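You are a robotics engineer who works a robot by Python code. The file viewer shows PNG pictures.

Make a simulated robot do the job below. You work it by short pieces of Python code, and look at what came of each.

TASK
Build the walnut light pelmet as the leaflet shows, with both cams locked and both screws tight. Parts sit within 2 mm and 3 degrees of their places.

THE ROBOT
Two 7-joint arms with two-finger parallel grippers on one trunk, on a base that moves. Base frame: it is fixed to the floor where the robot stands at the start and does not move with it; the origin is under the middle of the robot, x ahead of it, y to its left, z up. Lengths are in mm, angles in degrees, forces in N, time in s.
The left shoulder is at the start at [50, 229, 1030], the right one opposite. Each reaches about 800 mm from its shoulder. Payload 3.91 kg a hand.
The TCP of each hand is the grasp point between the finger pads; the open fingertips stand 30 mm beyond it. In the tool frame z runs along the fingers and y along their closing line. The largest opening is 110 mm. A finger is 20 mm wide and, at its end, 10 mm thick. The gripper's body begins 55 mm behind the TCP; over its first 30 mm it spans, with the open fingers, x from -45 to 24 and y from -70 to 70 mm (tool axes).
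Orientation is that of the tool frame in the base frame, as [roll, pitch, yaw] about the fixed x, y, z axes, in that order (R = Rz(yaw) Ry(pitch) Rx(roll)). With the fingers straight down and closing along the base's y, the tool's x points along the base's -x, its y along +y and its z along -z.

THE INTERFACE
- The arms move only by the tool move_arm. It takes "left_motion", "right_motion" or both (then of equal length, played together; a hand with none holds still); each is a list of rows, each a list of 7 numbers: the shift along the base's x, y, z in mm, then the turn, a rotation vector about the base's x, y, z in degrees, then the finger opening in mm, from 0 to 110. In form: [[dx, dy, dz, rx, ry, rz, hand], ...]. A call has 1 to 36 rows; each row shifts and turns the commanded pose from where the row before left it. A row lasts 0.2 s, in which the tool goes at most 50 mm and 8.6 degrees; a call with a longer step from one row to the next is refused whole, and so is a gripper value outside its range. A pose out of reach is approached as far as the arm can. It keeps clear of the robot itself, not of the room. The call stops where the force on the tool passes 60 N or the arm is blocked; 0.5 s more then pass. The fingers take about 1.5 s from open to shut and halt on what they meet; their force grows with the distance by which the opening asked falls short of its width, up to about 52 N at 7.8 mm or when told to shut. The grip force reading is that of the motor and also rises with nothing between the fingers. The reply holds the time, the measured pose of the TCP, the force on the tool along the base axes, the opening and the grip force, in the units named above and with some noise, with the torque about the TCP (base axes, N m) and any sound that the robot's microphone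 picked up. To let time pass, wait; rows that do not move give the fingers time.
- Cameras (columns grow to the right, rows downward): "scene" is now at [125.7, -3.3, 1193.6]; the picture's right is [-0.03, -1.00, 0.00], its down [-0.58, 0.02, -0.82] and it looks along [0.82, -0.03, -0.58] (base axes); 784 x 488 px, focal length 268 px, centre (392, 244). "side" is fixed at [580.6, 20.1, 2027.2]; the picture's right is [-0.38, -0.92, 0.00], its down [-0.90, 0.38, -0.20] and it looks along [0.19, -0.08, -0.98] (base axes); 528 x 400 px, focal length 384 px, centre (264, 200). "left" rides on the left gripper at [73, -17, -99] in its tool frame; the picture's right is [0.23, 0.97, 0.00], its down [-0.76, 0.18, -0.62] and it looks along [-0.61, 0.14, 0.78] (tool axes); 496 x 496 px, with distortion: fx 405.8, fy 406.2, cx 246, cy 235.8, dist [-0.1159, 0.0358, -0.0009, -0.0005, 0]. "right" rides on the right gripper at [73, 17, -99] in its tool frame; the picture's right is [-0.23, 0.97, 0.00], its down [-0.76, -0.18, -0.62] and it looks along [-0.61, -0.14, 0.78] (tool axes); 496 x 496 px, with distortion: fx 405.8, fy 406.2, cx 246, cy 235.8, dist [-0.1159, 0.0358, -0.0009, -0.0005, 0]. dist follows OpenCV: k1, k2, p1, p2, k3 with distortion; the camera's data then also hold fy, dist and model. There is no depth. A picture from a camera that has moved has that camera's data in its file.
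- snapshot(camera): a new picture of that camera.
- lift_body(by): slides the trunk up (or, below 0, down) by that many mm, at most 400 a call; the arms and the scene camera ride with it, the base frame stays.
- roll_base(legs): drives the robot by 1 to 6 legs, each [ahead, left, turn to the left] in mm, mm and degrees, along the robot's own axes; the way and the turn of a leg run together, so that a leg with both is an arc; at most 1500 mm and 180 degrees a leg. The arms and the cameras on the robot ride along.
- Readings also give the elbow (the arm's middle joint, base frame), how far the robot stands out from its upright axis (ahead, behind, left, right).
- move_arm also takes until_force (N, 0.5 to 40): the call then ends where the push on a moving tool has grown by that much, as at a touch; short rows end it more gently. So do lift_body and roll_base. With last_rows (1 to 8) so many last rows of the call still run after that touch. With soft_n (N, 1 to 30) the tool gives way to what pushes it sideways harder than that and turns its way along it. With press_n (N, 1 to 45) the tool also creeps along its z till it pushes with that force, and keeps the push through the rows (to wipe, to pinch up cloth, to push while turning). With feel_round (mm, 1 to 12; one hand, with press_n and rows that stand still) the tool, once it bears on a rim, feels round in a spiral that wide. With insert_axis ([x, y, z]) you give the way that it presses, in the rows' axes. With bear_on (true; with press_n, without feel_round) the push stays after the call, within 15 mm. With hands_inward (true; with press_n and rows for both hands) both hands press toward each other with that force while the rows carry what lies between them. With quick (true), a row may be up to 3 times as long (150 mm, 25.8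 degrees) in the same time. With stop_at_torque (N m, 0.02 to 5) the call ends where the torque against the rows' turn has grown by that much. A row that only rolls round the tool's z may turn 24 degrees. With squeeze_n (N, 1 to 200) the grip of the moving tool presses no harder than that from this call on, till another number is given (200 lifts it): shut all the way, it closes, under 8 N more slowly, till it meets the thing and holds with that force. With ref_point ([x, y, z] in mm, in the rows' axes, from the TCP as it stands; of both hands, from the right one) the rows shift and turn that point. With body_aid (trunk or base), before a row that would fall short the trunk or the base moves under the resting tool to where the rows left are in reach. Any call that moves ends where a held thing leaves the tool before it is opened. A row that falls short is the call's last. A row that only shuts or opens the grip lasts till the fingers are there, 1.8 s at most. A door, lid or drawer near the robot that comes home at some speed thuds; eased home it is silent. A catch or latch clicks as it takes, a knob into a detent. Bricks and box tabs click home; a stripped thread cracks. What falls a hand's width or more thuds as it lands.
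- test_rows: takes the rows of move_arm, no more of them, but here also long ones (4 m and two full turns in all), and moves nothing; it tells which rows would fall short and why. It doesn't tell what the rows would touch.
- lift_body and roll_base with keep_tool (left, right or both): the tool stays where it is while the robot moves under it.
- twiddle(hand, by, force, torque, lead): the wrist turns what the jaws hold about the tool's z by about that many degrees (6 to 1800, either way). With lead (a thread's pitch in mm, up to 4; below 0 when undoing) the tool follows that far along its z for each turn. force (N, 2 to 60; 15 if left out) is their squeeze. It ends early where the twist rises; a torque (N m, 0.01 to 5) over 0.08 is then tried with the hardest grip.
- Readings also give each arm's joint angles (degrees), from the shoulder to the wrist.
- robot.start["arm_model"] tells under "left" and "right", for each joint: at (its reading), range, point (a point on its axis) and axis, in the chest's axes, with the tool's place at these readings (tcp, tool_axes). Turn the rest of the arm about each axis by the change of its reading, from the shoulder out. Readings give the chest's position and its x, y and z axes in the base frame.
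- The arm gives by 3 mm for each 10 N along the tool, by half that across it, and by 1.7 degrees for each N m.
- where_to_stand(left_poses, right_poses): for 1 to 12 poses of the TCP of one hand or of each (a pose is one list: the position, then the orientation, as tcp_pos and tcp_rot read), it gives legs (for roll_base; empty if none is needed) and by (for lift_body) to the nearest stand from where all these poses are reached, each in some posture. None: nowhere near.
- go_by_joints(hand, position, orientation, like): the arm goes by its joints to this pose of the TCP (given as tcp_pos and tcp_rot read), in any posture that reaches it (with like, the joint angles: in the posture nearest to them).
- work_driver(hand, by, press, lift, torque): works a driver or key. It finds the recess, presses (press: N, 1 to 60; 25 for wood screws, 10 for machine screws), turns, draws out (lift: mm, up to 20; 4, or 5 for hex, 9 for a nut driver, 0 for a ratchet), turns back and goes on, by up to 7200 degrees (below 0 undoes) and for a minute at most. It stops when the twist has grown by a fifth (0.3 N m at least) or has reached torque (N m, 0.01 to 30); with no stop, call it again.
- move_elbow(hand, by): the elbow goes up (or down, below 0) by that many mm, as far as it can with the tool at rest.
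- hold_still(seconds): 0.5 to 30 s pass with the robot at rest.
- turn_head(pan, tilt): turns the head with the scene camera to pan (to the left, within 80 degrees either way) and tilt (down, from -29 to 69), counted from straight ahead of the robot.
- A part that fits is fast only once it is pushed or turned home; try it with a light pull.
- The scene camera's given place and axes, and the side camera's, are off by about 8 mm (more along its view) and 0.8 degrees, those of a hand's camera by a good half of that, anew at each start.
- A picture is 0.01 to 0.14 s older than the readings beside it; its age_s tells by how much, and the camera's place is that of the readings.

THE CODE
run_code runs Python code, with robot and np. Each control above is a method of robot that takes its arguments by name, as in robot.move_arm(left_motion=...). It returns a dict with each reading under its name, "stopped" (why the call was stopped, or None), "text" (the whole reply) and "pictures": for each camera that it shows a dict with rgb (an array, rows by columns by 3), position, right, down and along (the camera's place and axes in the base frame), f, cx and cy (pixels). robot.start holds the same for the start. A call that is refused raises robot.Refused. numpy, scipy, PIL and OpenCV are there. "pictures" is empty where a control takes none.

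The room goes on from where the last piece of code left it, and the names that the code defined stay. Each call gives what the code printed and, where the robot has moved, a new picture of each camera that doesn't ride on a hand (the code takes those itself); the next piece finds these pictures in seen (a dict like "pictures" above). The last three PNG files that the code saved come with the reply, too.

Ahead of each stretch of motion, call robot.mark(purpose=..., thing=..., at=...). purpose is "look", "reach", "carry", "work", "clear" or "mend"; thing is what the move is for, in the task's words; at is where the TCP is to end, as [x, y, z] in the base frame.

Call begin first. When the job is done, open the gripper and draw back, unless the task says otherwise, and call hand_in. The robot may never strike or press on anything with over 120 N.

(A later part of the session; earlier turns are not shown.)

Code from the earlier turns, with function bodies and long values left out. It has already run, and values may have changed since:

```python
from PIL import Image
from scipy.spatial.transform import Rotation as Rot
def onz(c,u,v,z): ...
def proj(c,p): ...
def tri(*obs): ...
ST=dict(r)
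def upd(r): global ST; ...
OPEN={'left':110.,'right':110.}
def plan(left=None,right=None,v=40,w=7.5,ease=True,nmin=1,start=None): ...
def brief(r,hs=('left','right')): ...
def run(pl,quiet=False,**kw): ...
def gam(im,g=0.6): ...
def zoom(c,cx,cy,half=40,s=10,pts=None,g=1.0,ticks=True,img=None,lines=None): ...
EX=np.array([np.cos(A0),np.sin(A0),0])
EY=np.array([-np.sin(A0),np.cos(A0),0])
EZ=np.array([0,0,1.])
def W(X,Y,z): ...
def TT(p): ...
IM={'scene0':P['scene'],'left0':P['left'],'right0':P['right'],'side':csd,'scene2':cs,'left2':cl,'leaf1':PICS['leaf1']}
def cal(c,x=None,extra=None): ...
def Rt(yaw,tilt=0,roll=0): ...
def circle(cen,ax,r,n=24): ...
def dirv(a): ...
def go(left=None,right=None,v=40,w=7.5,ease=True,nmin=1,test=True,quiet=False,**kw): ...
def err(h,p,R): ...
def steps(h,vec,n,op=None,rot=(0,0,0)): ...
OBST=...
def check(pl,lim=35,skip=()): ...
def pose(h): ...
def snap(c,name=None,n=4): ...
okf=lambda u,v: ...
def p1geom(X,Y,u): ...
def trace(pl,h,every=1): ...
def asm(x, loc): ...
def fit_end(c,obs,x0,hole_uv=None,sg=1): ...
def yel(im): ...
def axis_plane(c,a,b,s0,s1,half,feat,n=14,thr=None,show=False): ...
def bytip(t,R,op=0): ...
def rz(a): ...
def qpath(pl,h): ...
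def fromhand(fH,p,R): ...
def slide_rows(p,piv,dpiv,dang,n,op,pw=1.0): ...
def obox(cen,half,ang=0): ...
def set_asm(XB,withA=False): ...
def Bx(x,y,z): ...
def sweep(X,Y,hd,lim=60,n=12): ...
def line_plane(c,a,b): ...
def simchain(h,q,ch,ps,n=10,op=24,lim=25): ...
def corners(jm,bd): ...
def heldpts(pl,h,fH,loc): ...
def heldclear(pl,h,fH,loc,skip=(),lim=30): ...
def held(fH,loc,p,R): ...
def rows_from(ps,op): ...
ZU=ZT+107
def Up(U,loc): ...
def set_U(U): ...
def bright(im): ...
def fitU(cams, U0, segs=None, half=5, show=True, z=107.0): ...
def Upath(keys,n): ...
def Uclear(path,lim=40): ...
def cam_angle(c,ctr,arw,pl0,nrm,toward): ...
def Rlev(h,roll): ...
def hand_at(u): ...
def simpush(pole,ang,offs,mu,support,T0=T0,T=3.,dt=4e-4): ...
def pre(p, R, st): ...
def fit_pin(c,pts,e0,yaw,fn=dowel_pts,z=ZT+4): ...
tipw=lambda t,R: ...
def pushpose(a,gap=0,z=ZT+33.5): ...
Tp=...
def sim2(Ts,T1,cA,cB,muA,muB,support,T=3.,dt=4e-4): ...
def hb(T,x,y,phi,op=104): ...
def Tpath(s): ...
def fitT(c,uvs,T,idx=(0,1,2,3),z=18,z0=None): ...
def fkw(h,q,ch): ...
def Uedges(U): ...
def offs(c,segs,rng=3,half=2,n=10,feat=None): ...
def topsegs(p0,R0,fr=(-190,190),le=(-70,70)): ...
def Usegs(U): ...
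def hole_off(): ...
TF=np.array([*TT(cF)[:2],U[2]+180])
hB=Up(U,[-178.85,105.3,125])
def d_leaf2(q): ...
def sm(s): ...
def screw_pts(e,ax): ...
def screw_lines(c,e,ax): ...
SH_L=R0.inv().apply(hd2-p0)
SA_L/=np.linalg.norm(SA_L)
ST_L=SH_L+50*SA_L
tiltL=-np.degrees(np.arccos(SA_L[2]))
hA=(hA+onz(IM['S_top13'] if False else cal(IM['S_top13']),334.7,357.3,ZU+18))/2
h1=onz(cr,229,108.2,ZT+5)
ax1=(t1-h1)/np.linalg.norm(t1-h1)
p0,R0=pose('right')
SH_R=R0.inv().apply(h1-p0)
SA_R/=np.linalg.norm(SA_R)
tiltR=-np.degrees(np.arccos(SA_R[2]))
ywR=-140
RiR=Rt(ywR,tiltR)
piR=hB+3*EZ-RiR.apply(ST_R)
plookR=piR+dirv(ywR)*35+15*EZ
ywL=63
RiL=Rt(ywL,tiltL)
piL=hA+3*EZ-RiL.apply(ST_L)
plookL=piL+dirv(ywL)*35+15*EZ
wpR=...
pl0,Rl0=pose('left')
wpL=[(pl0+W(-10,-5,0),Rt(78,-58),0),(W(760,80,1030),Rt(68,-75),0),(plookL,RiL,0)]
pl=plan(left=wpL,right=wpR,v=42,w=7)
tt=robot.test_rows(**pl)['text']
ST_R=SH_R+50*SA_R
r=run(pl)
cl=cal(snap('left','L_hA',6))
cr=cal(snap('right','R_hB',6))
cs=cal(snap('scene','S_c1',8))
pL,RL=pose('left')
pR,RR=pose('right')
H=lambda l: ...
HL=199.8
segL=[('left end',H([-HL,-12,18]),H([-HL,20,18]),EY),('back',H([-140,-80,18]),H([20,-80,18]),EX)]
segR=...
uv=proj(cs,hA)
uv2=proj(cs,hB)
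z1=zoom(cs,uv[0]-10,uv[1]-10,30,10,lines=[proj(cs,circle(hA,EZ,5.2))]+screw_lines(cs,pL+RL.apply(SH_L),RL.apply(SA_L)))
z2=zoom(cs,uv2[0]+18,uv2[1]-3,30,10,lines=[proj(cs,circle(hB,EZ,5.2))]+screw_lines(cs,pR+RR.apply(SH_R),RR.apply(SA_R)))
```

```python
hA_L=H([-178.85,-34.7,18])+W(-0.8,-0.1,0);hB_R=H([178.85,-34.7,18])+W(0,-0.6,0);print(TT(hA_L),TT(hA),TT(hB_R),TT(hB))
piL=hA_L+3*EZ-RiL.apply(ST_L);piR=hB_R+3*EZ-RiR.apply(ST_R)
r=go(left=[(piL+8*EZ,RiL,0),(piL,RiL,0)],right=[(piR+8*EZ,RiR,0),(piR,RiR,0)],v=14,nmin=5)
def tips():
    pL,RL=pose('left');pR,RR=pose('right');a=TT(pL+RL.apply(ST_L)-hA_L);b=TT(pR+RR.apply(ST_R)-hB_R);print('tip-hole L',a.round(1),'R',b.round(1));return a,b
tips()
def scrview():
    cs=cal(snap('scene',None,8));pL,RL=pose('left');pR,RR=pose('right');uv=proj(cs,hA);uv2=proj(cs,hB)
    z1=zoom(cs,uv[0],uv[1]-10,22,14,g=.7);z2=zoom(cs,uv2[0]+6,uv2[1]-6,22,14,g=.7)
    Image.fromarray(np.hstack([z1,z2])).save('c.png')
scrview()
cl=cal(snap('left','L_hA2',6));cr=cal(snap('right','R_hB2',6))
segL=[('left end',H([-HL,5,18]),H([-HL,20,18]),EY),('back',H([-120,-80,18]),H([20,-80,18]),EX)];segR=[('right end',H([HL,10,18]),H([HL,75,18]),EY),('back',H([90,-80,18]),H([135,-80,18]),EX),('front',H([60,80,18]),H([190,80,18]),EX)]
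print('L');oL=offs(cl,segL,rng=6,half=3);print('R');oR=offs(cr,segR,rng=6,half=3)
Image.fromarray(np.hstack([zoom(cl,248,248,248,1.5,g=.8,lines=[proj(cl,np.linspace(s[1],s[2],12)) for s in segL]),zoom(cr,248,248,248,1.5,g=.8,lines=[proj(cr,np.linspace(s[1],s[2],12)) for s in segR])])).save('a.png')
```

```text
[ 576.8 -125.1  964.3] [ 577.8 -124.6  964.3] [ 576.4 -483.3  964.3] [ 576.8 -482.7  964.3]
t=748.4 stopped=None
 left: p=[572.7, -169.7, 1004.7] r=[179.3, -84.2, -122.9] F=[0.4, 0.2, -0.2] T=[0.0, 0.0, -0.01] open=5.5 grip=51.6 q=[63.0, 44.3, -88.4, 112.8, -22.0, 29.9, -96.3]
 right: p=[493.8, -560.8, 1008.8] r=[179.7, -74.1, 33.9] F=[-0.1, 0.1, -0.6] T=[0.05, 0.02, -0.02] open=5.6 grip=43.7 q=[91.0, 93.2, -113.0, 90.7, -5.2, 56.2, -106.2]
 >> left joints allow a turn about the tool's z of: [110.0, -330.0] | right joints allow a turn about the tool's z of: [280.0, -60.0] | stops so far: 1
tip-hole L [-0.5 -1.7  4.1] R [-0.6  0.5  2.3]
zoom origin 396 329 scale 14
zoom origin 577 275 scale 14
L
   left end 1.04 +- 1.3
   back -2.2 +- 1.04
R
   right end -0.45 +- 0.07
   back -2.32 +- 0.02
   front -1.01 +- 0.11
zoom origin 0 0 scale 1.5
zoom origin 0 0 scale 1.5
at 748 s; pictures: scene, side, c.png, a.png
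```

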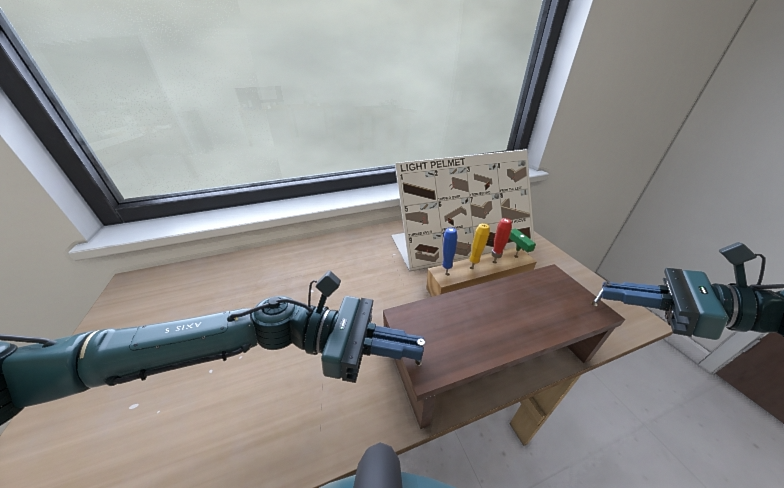

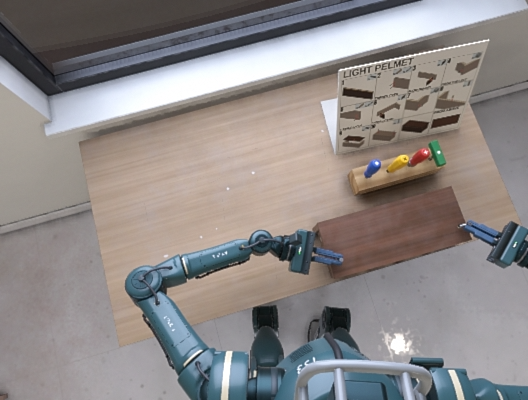

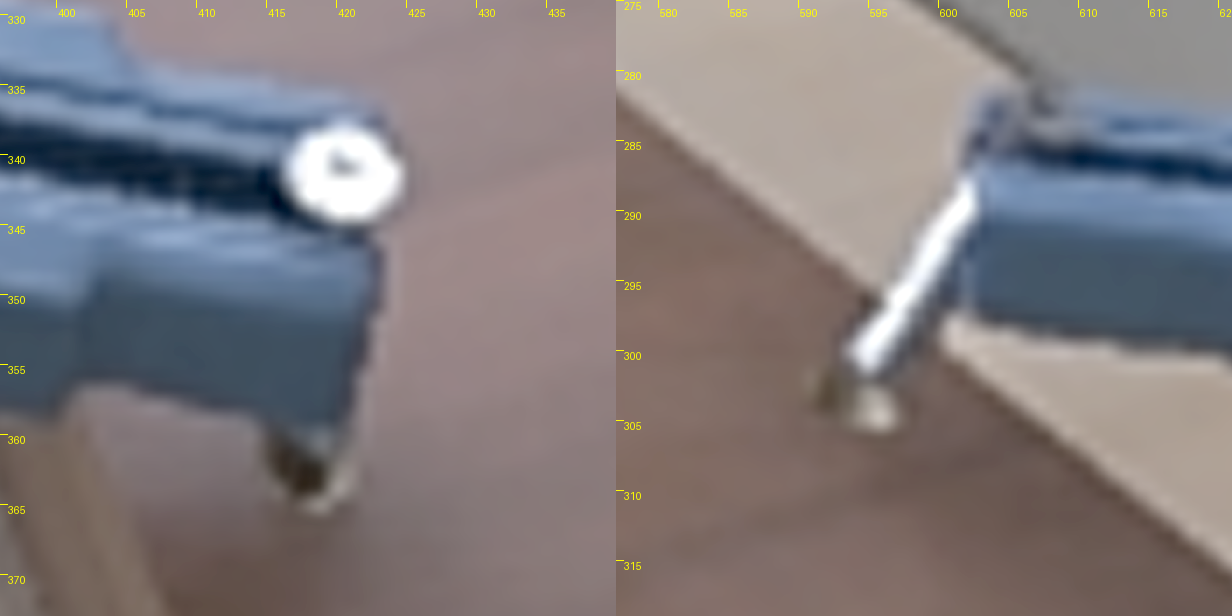

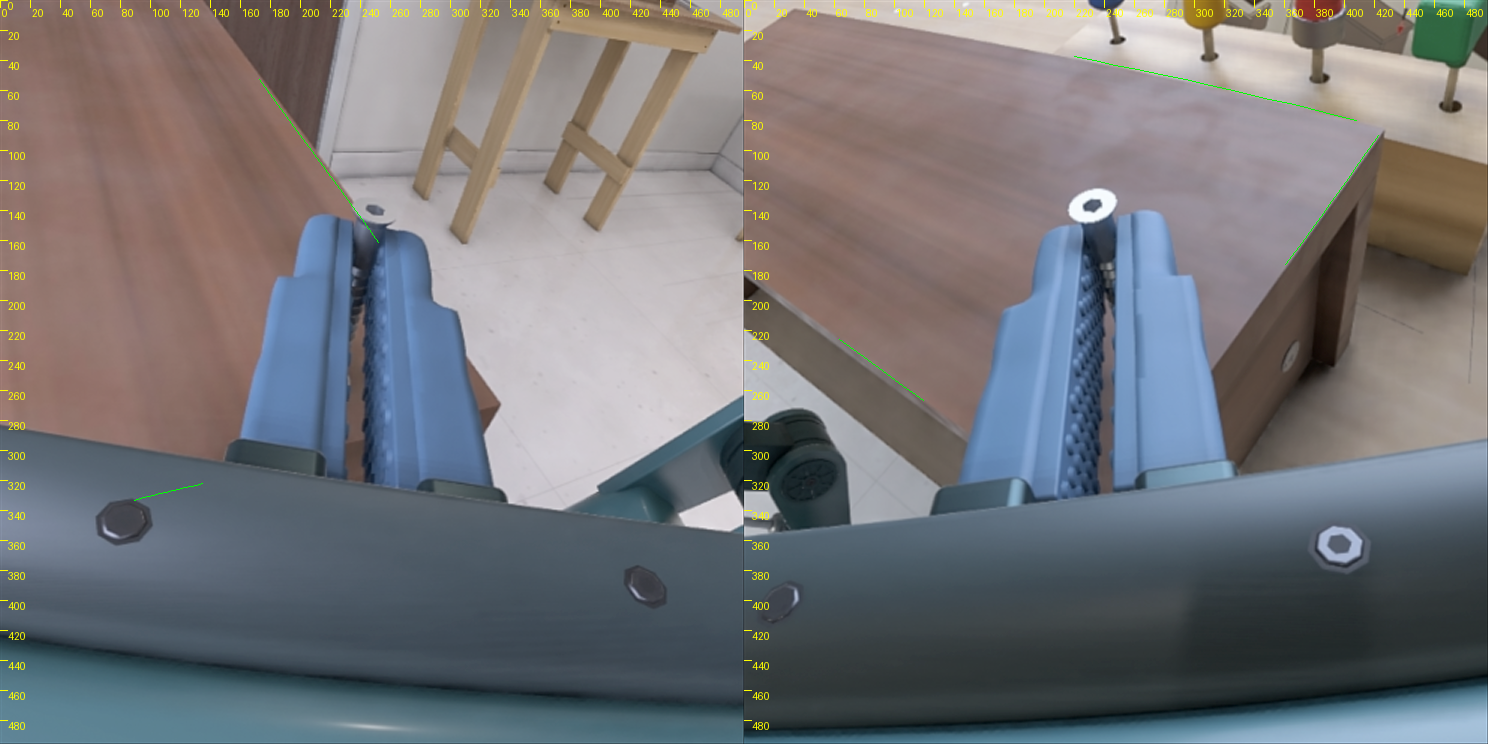

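```python
Image.fromarray(zoom(cl,325,268,20,16,g=.8,pts=proj(cl,H([-HL,-80,18])))).save('a.png')
print(TT(onz(cl,333.5,269.3,ZU+18)-H([-HL,-80,18])))
a,b=tips()
robot.mark(purpose='work',thing='screw',at=[float(x) for x in piL-24*EZ])
r=upd(robot.move_arm(left_motion=steps('left',W(-a[0]*.8,-a[1]*.8,-a[2]+0.5),2,0),right_motion=steps('right',W(-b[0]*.5,-b[1]*.8,-b[2]+0.5),2,0)));tips()
r=upd(robot.move_arm(left_motion=steps('left',W(0,0,-17),6,0),right_motion=steps('right',W(0,0,-17),6,0),until_force=5));brief(r);tips();scrview()
```

```text
zoom origin 305 248 scale 16
[-1.5 -1.5  0. ]
tip-hole L [-0.5 -1.7  4.1] R [-0.6  0.5  2.3]
tip-hole L [ 1.3  0.4 -0.2] R [-0.7 -0.2  1.9]
t=750.6 stopped=stopped in row 6 (right hand): the force on the tool changed by as much as was asked; the commanded pose now lies on the row's line, as far along as the tool got
 left: p=[573.0, -166.9, 990.7] r=[-178.4, -84.5, -125.1] F=[0.4, -1.8, -0.5] T=[-0.05, 0.01, 0.05] open=5.5 grip=51.4 q=[60.2, 44.2, -87.7, 111.6, -22.4, 30.7, -98.6]
 right: p=[494.2, -560.6, 999.2] r=[179.7, -74.3, 33.9] F=[1.2, 1.0, -0.1] T=[0.08, -0.06, 0.01] open=5.6 grip=43.4 q=[89.8, 92.3, -113.7, 90.1, -3.4, 56.0, -108.6]
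 >> left joints allow a turn about the tool's z of: [110.0, -330.0] | right joints allow a turn about the tool's z of: [280.0, -60.0] | stops so far: 1 | stopped in row 6 (right hand): the force on the tool changed by as much as was asked; the commanded pose now lies on the row's line, as far along as the tool got
tip-hole L [  0.8   0.2 -10.4] R [-0.3  0.8 -6.8]
zoom origin 396 329 scale 14
zoom origin 577 275 scale 14
at 751 s; pictures: scene, side, a.png, c.png
```

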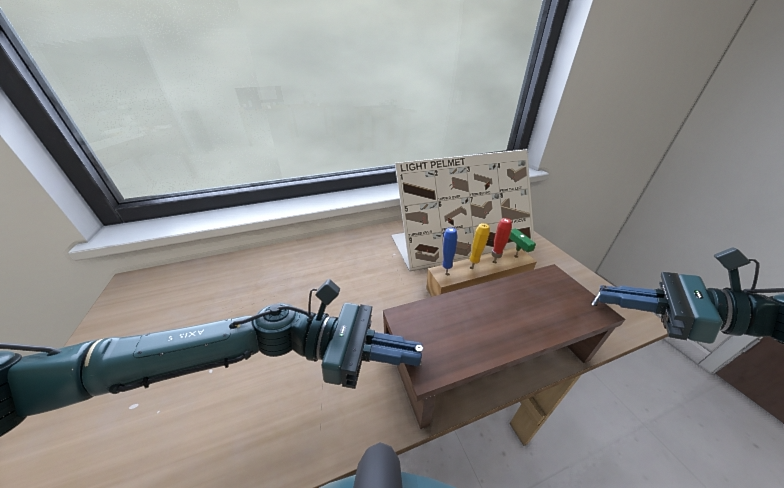

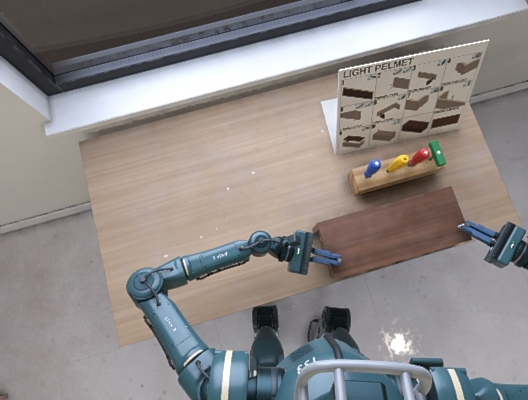

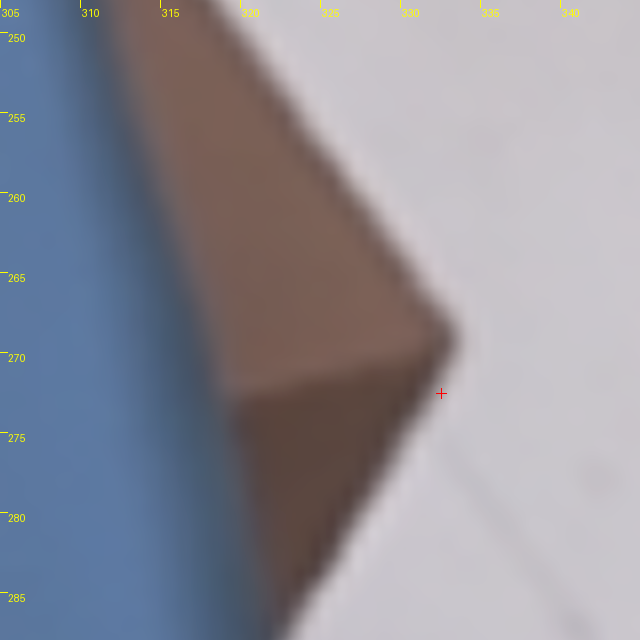

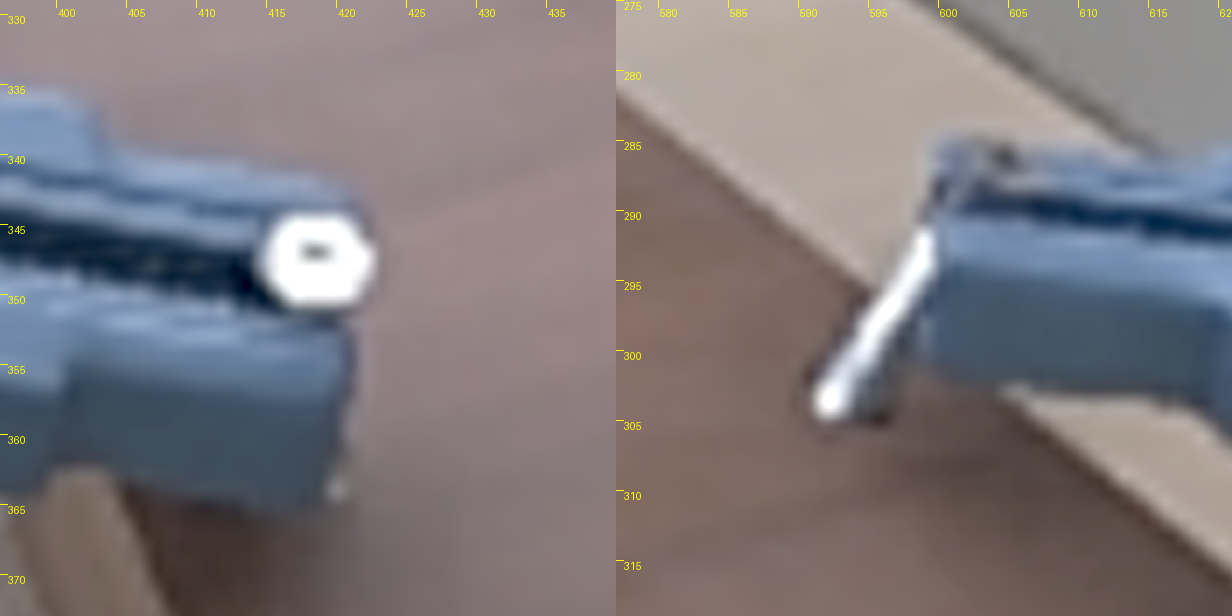

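```python
r=upd(robot.move_arm(right_motion=steps('right',[0.7,0.6,-1],1,0)+steps('right',[0,0,0],7,0),press_n=9,insert_axis=[0,0,-1]));brief(r,['right']);tips()
r=upd(robot.move_arm(left_motion=steps('left',[0,-0.8,-1],1,0)+steps('left',[0,0,0],6,0),press_n=9,insert_axis=[0,0,-1]));brief(r,['left']);tips();scrview()
cl=cal(snap('left','L_hA3',6));cr=cal(snap('right','R_hB3',6));pL,RL=pose('left');pR,RR=pose('right')
Image.fromarray(np.hstack([zoom(cl,240,185,(50,70),7,g=.8,lines=screw_lines(cl,pL+RL.apply(SH_L),RL.apply(SA_L))),zoom(cr,240,185,(50,70),7,g=.8,lines=screw_lines(cr,pR+RR.apply(SH_R),RR.apply(SA_R)))])).save('a.png')
```

```text
t=752.5 stopped=None
 right: p=[494.2, -560.8, 987.0] r=[179.6, -74.4, 34.0] F=[3.2, -0.1, 1.7] T=[0.09, -0.12, 0.0] open=5.6 grip=43.2 q=[88.3, 91.2, -115.0, 89.0, -0.8, 56.0, -112.1]
 >> right joints allow a turn about the tool's z of: [280.0, -60.0] | stops so far: 1
tip-hole L [  0.6   0.5 -11.4] R [ -0.7   0.6 -20.1]
t=754.1 stopped=None
 left: p=[573.1, -167.1, 981.3] r=[-178.0, -84.6, -125.6] F=[-0.6, 0.5, 8.8] T=[-0.18, 0.13, -0.03] open=5.5 grip=51.3 q=[58.7, 43.7, -87.3, 110.3, -22.6, 31.5, -99.9]
 >> left joints allow a turn about the tool's z of: [100.0, -330.0] | stops so far: 1
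tip-hole L [  0.1   0.4 -19.6] R [  1.    1.5 -20.4]
zoom origin 396 329 scale 14
zoom origin 577 275 scale 14
zoom origin 190 115 scale 7
zoom origin 190 115 scale 7
at 754 s; pictures: scene, side, c.png, a.png
```

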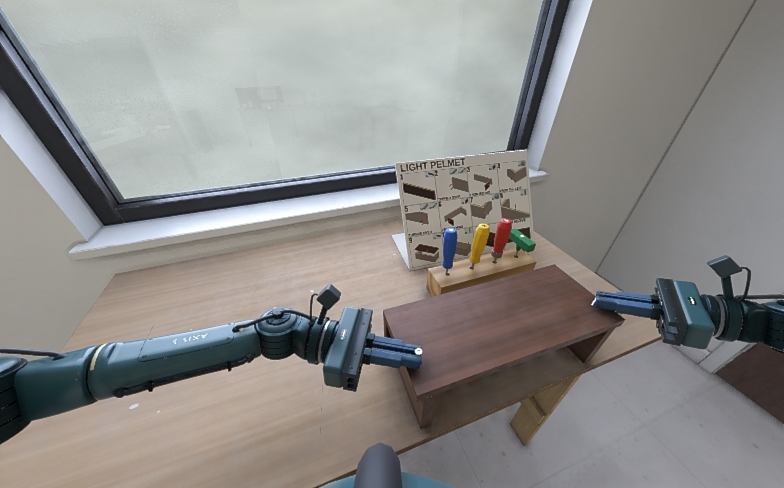

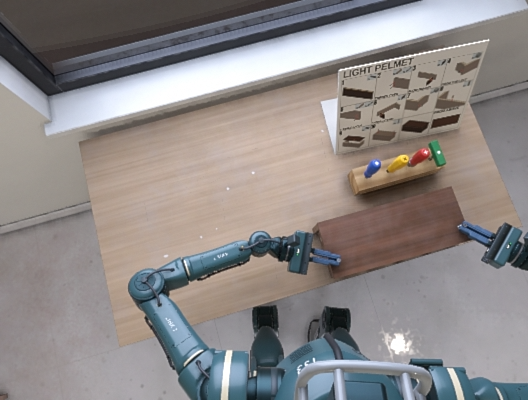

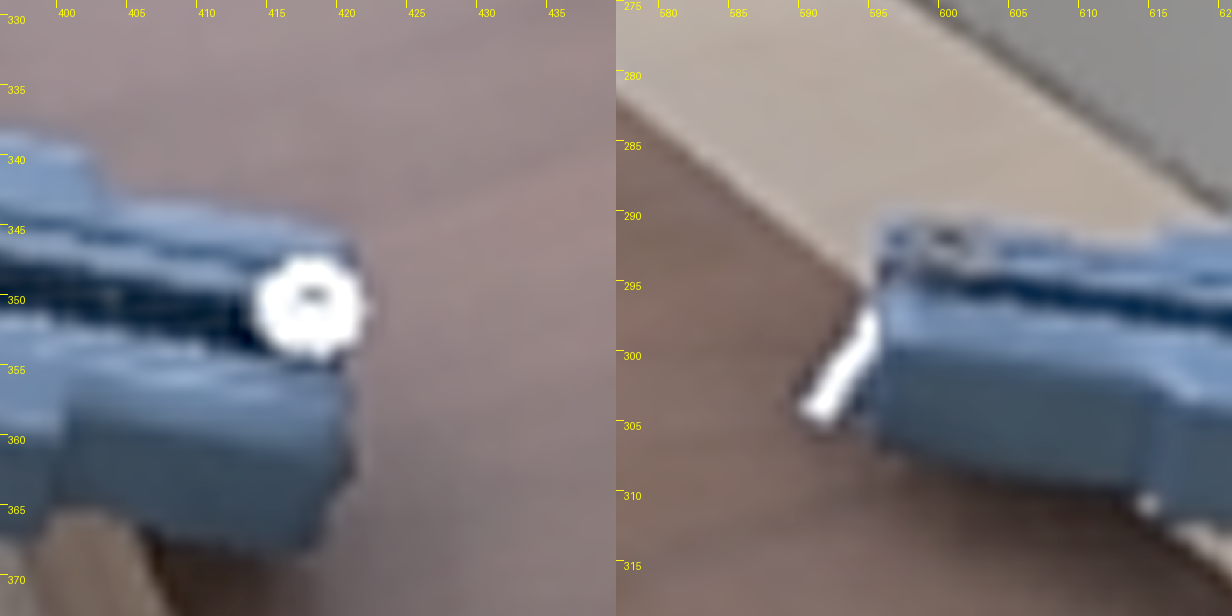

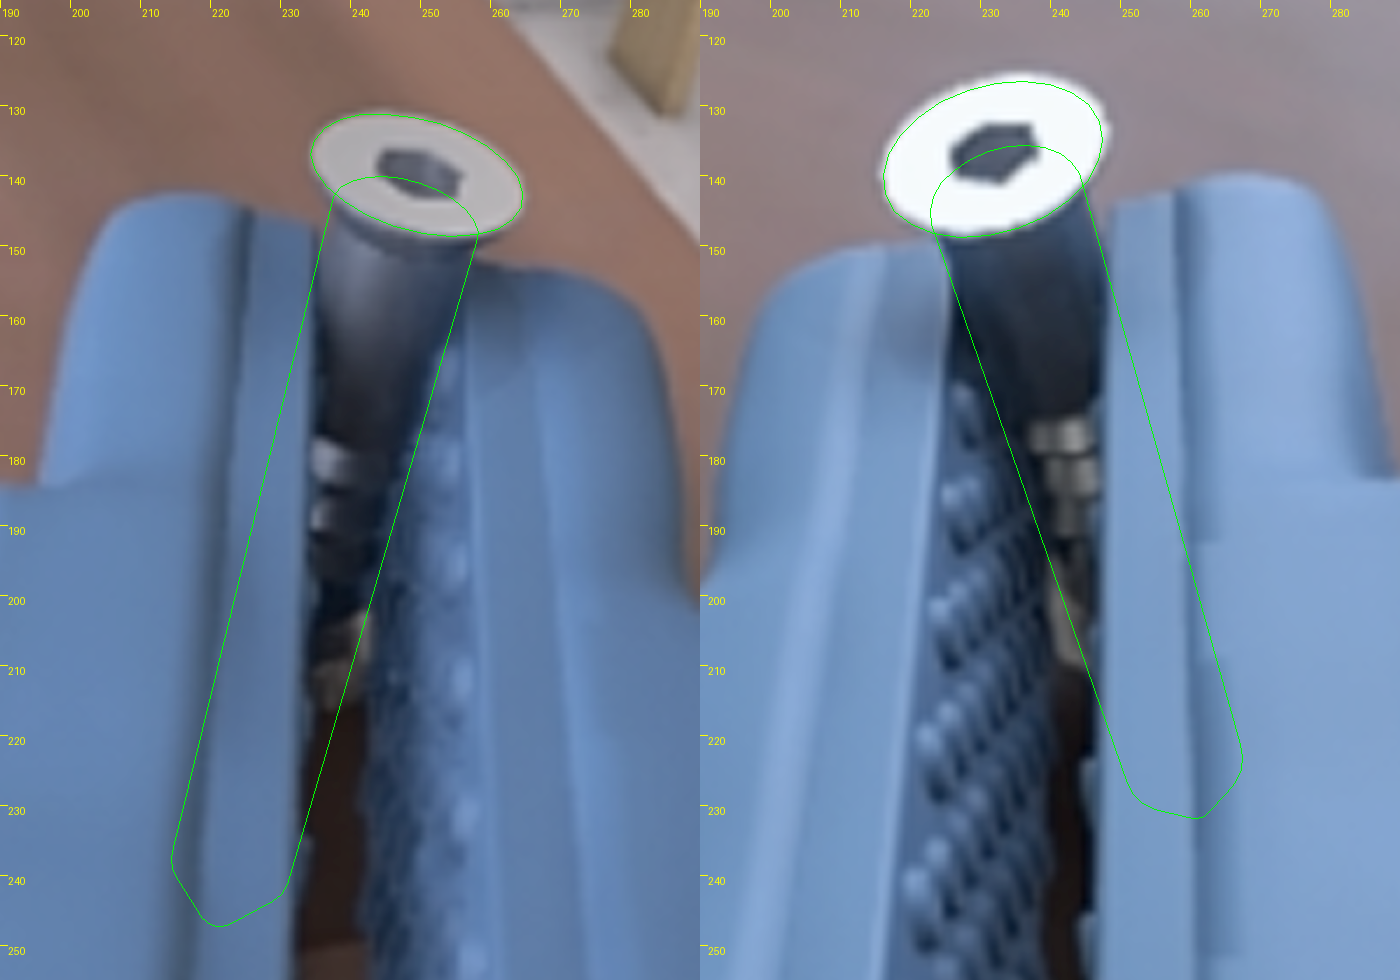

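```python
brief(ST)
headA=pL+RL.apply(SH_L);headB=pR+RR.apply(SH_R);print(TT(headA),TT(headB))
print({k:(v.__closure__ and [np.round(c.cell_contents,1).tolist() if isinstance(c.cell_contents,np.ndarray) else '' for c in v.__closure__]) for k,v in OBST.items() if k in('blue','yel','red','green')})
cs=cal(snap('scene','S_c2',10));sd=cal(snap('side','T_c2',10))
uv=proj(cs,W(796,-294.5,990));Image.fromarray(zoom(cs,uv[0]+30,uv[1],(60,45),10,g=.8,pts=proj(cs,[W(796,-294.5,1035),W(793,-294.5,909)]))).save('a.png')
uv=proj(sd,W(796,-294.5,990));Image.fromarray(zoom(sd,uv[0]+30,uv[1],(55,30),11,g=.9,pts=proj(sd,[W(796,-294.5,1035),W(793,-294.5,909)]))).save('b.png')
print([k for k in IM])
```

```text
t=754.1 stopped=None
 left: p=[573.1, -167.1, 981.3] r=[-178.0, -84.6, -125.6] F=[-0.6, 0.5, 8.8] T=[-0.18, 0.13, -0.03] open=5.5 grip=51.3 q=[58.7, 43.7, -87.3, 110.3, -22.6, 31.5, -99.9]
 right: p=[496.1, -560.5, 985.6] r=[179.4, -74.3, 34.0] F=[1.4, 0.1, 1.8] T=[0.0, -0.08, -0.06] open=5.6 grip=43.3 q=[88.2, 91.1, -115.1, 89.0, -0.8, 55.8, -112.2]
 >> left joints allow a turn about the tool's z of: [100.0, -330.0] | stops so far: 1
[ 576.9 -124.2  994.7] [ 577.2 -481.7  993.9]
{'green': None, 'blue': [[796.1, -294.4, 1035.3]], 'red': [[790.4, -433.9, 1033.9]], 'yel': [[792.7, -365.8, 1034.4]]}
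zoom origin 419 201 scale 10
zoom origin 347 138 scale 11
['scene0', 'left0', 'right0', 'side', 'scene2', 'left2', 'leaf1', 'r_dow3a', 'left3', 'scene3', 'r_dow3b', 'r_dow3c', 'r_dow3d', 'r_hole1', 'r_hole2', 's_tmp', 'l_tmp', 'r_tmp', 'r_dow_in', 'r_dow_home', 'r_drv1', 'l_b1a', 'l_b1b', 'l_b1c', 'l_b1d', 'r_drv1b', 'scene4', 'l_bh1', 'l_bh2', 'l_bh3', 'l_bh4', 'r_drv2', 'r_drv3', 's_drv3', 'r_bolt1', 'l_bolt1', 'r_bolt2', 'l_bolt2', 'r_bolt3', 'l_bolt3', 'l_bolt4', 'r_bolt4', 'r_cam2a', 'r_cam2b', 'r_cam2c', 'r_cam2d', 'l_pass1', 'l_B1', 'l_B2', 'l_B3', 'l_B4', 'l_B5', 'l_B6', 'l_B7', 'l_B8', 's_P1', 'r_camh1', 'r_camh2', 'r_camh3', 'r_camh4', 'r_camh5', 'drv2', 'drv3', 'lockB1', 'lockB2', 'lockB3', 's_P2', 'l_b2a', 'l_b2b', 'l_b2c', 'l_b2d', 'l_b2e', 'r_b2e', 'l_b2f', 'r_b2f', 'l_b2g', 'r_b2g', 'l_b2h', 'r_b2h', 'l_b2i', 'l_b2j', 'l_b2k', 'l_b2l', 'l_d2a', 's_D', 'l_d2b', 'l_d2c', 'l_d2d', 'l_d2e', 'l_d2f', 'l_d2g', 'l_A1', 'l_A2', 'l_A3', 'l_A4', 'l_A5', 'l_A6', 'l_A7', 'l_A8', 'l_A9', 'l_A10', 'l_c1a', 'l_c1b', 'l_c1c', 'l_c1d', 'l_c1e', 'l_c1f', 'l_c1g', 'l_c1h', 'l_c1i', 'l_c1j', 'l_F1', 'l_F2', 'l_F3', 'l_F4', 'l_U1', 'l_U2', 'lockA1', 'lockA2', 'lockA3', 'ret2', 'scene_now', 'side_now', 'L_dow1a', 'S_d3', 'T_d3', 'L_dow1b', 'L_dow1c', 'L_dow1d', 'L_dow1e', 'L_dow1f', 'L_dow1g', 'L_top0', 'T_top0', 'S_top0', 'T_top1', 'S_top1', 'T_top3', 'S_top3', 'T_top4', 'S_top4', 'R_top5', 'R_top6', 'T_top6', 'S_top6', 'R_top7', 'R_top8', 'R_top9', 'T_top9', 'S_top9', 'L_top9', 'R_top10', 'T_top10', 'S_top10', 'L_top10', 'R_top11', 'T_top11', 'S_top11', 'L_top11', 'T_top12', 'S_top12', 'L_top12', 'R_top13', 'T_top13', 'S_top13', 'L_s2a', 'L_s2b', 'L_s2c', 'L_s2d', 'S_c0', 'T_c0', 'R_s1a', 'R_s1b', 'R_s1c', 'L_hA', 'R_hB', 'S_c1', 'L_hA2', 'R_hB2', 'L_hA3', 'R_hB3', 'S_c2', 'T_c2']
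at 754 s; pictures: a.png, b.png
```

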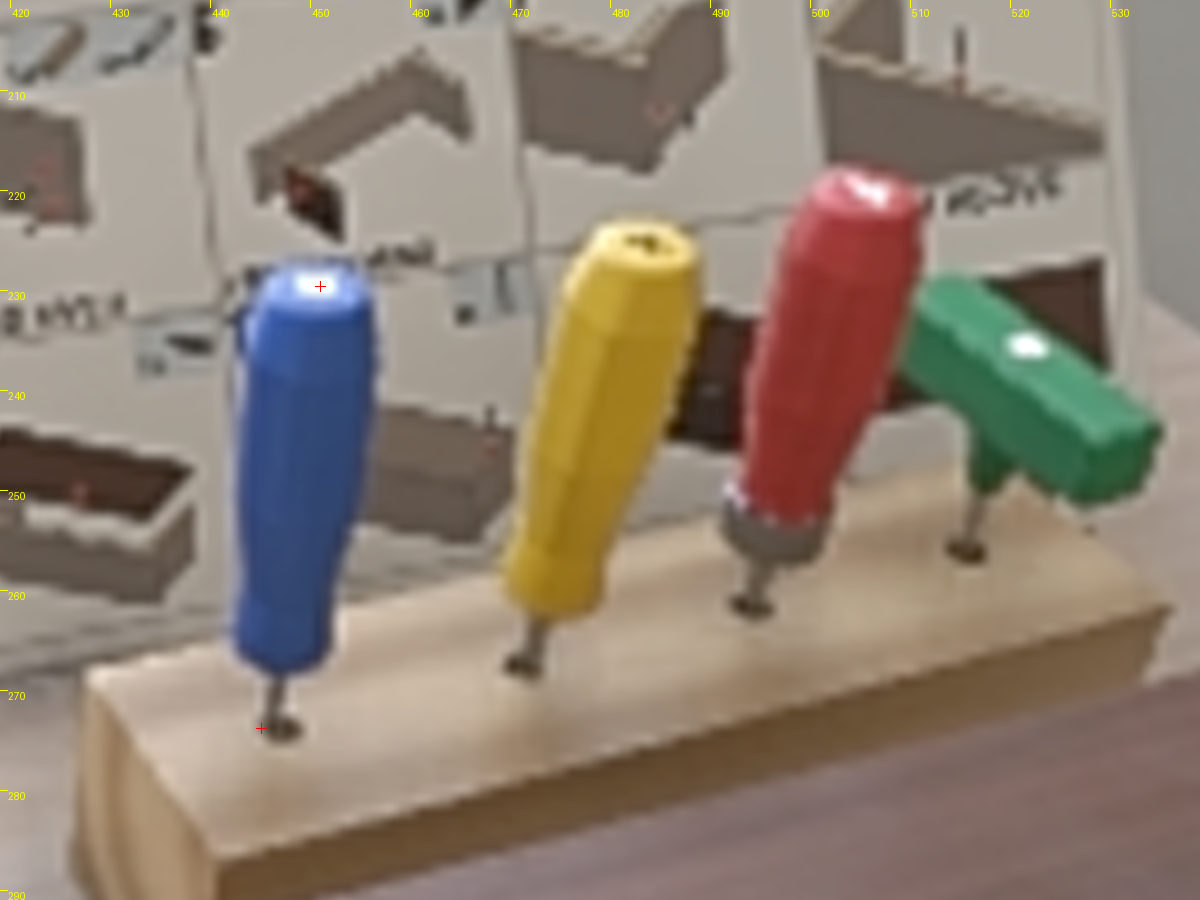

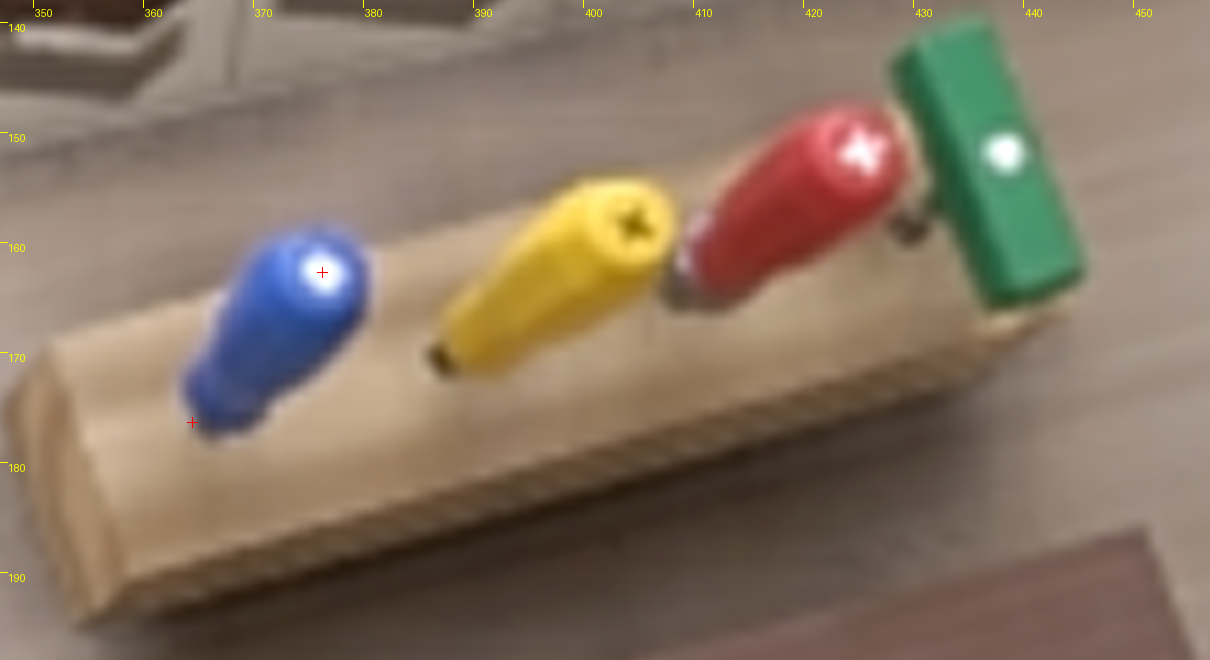

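```python
OBST['scrA']=obox(TT(hA+15*EZ),[5,5,15.5],0);OBST['scrB']=obox(TT(hB+15*EZ),[5,5,15.5],0)
btop=tri((cs,450.6,229.5),(sd,376.2,162.8));bsh=onz(cs,446.4,273.3,909);bhole=onz(cs,447.2,273.9,909);print(TT(btop[0]),btop[1],TT(bsh),TT(bhole))
c0=cal(IM['R_hB2']);Image.fromarray(zoom(c0,248,18,20,16)).save('a.png')
Rb=Rt(-92,0);pb=W(796,-294.4,1088)
pL,RL=pose('left');pR,RR=pose('right')
wpR=[(pR+dirv(ywR)*22+8*EZ,RR,22),(pR+dirv(ywR)*30+70*EZ,Rt(-135,-62),30),(W(660,-400,1105),Rt(-110,-20),44),(pb+8*EZ,Rt(-93,-1),52),(pb,Rb,52)]
wpL=[(pL+dirv(ywL)*22+10*EZ,RL,20),(pL+dirv(ywL)*45+50*EZ,Rt(66,-76),14),(W(700,-20,1050),Rt(70,-60),0)]
pl=plan(left=wpL,right=wpR,v=42,w=7);check(pl,50);print(qpath(pl,'left'),qpath(pl,'right'));tt=robot.test_rows(**pl)['text'];print(tt)
```

```text
[ 796.  -293.7 1035.8] [0.3, 0.3] [ 793.6 -298.2  909. ] [ 791.1 -299.   909. ]
zoom origin 228 -2 scale 16
16 rows; near: {('left', 'front'): (27, 1), ('left', 'A'): (24, 1), ('left', 'top'): (6, 1), ('left', 'scrA'): (-4, 1), ('right', 'blue'): (28, 16), ('right', 'yel'): (38, 13), ('right', 'B'): (26, 1), ('right', 'top'): (8, 1), ('right', 'scrB'): (4, 1)} end q {'left': [93, 56, -101, 109, -36, 43, -68], 'right': [106, 18, -103, 53, -73, 92, -70]}
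{'err': np.float64(0.0), 'minq6': 30, 'maxstep': 4, 'margin': 25, 'end': [93, 56, -101, 109, -36, 43, -68]} {'err': np.float64(0.0), 'minq6': 56, 'maxstep': 13, 'margin': 22, 'end': [106, 18, -103, 53, -73, 92, -70]}
every row is in reach
at 754 s; pictures: scene, side, a.png
```

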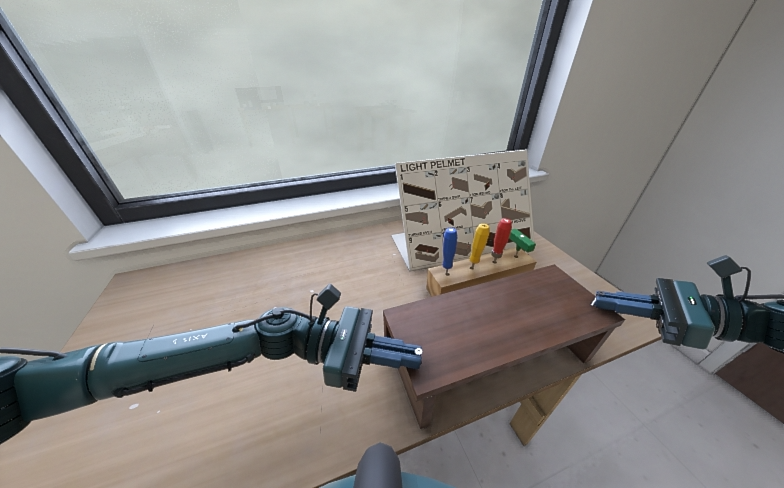

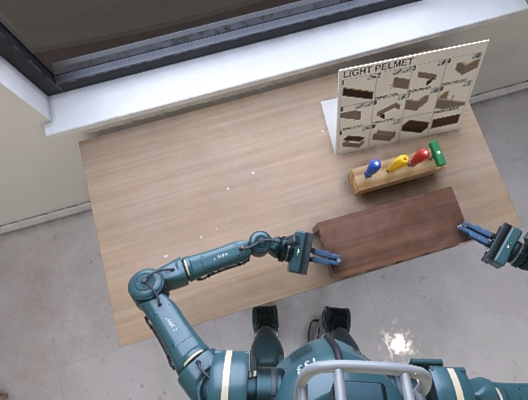

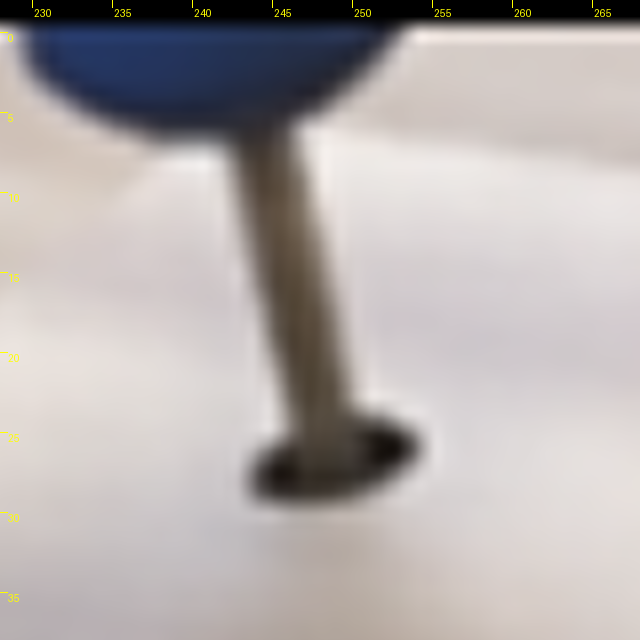

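```python
robot.mark(purpose='clear',thing='screw',at=[float(x) for x in pR+dirv(ywR)*30+70*EZ])
r=upd(robot.move_arm(left_motion=steps('left',4*EZ,1,0)+steps('left',[0,0,0],1,20),right_motion=steps('right',1*EZ,1,0)+steps('right',[0,0,0],1,22)));OPEN['left']=20;OPEN['right']=22;brief(r)
cl=cal(snap('left','L_hA4',6));cr=cal(snap('right','R_hB4',6))
Image.fromarray(np.hstack([zoom(cl,240,185,(50,70),7,g=.8,lines=[proj(cl,circle(headA,EZ,5)),proj(cl,circle(hA_L,EZ,5.2))]),zoom(cr,240,185,(50,70),7,g=.8,lines=[proj(cr,circle(headB,EZ,5)),proj(cr,circle(hB_R,EZ,5.2))])])).save('a.png')
pL,RL=pose('left');pR,RR=pose('right')
wpR[0]=(pR+dirv(ywR)*22+8*EZ,RR,22);wpL[0]=(pL+dirv(ywL)*22+10*EZ,RL,20)
pl=plan(left=wpL,right=wpR,v=42,w=7)
robot.mark(purpose='reach',thing='hex screwdriver',at=[float(x) for x in W(796,-294.4,991)])
r=run(pl,squeeze_n=200);err('right',pb,Rb)
cr=cal(snap('right','R_blue1',6));Image.fromarray(zoom(cr,248,180,(170,180),3,g=.8,pts=proj(cr,[btop[0],bsh,bhole]))).save('b.png')
```

```text
t=755.0 stopped=None
 left: p=[574.3, -167.8, 980.8] r=[-178.8, -84.2, -124.5] F=[-0.3, -0.5, -0.2] T=[-0.01, -0.02, 0.01] open=20.5 grip=0.0 q=[59.3, 43.7, -87.7, 110.4, -22.9, 31.3, -99.2]
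 right: p=[493.9, -560.5, 986.6] r=[179.5, -74.3, 34.0] F=[0.1, 0.5, 0.8] T=[-0.01, -0.04, 0.01] open=21.5 grip=0.2 q=[88.3, 91.3, -114.9, 89.0, -1.1, 56.0, -111.9]
 >> left joints allow a turn about the tool's z of: [100.0, -330.0] | right joints allow a turn about the tool's z of: [280.0, -60.0] | stops so far: 1
zoom origin 190 115 scale 7
zoom origin 190 115 scale 7
t=758.8 stopped=None
 left: p=[693.1, -98.0, 1051.9] r=[179.6, -59.8, -116.0] F=[0.2, 0.2, -0.1] T=[-0.05, 0.0, 0.03] open=0.1 grip=35.7 q=[94.6, 55.8, -101.8, 109.0, -36.0, 43.3, -67.9]
 right: p=[758.8, -381.9, 1089.5] r=[-179.9, 0.2, 81.6] F=[1.0, 0.3, -0.6] T=[-0.03, 0.0, 0.01] open=52.3 grip=0.0 q=[105.3, 17.1, -101.3, 52.6, -74.5, 93.7, -70.4]
 >> left joints allow a turn about the tool's z of: [120.0, -280.0] | right joints allow a turn about the tool's z of: [250.0, -100.0] | stops so far: 1
right err T [1.52, 1.38, 1.67] rot [-0.17, 0.12, 0.15]
zoom origin 78 0 scale 3
at 759 s; pictures: scene, side, a.png, b.png
```

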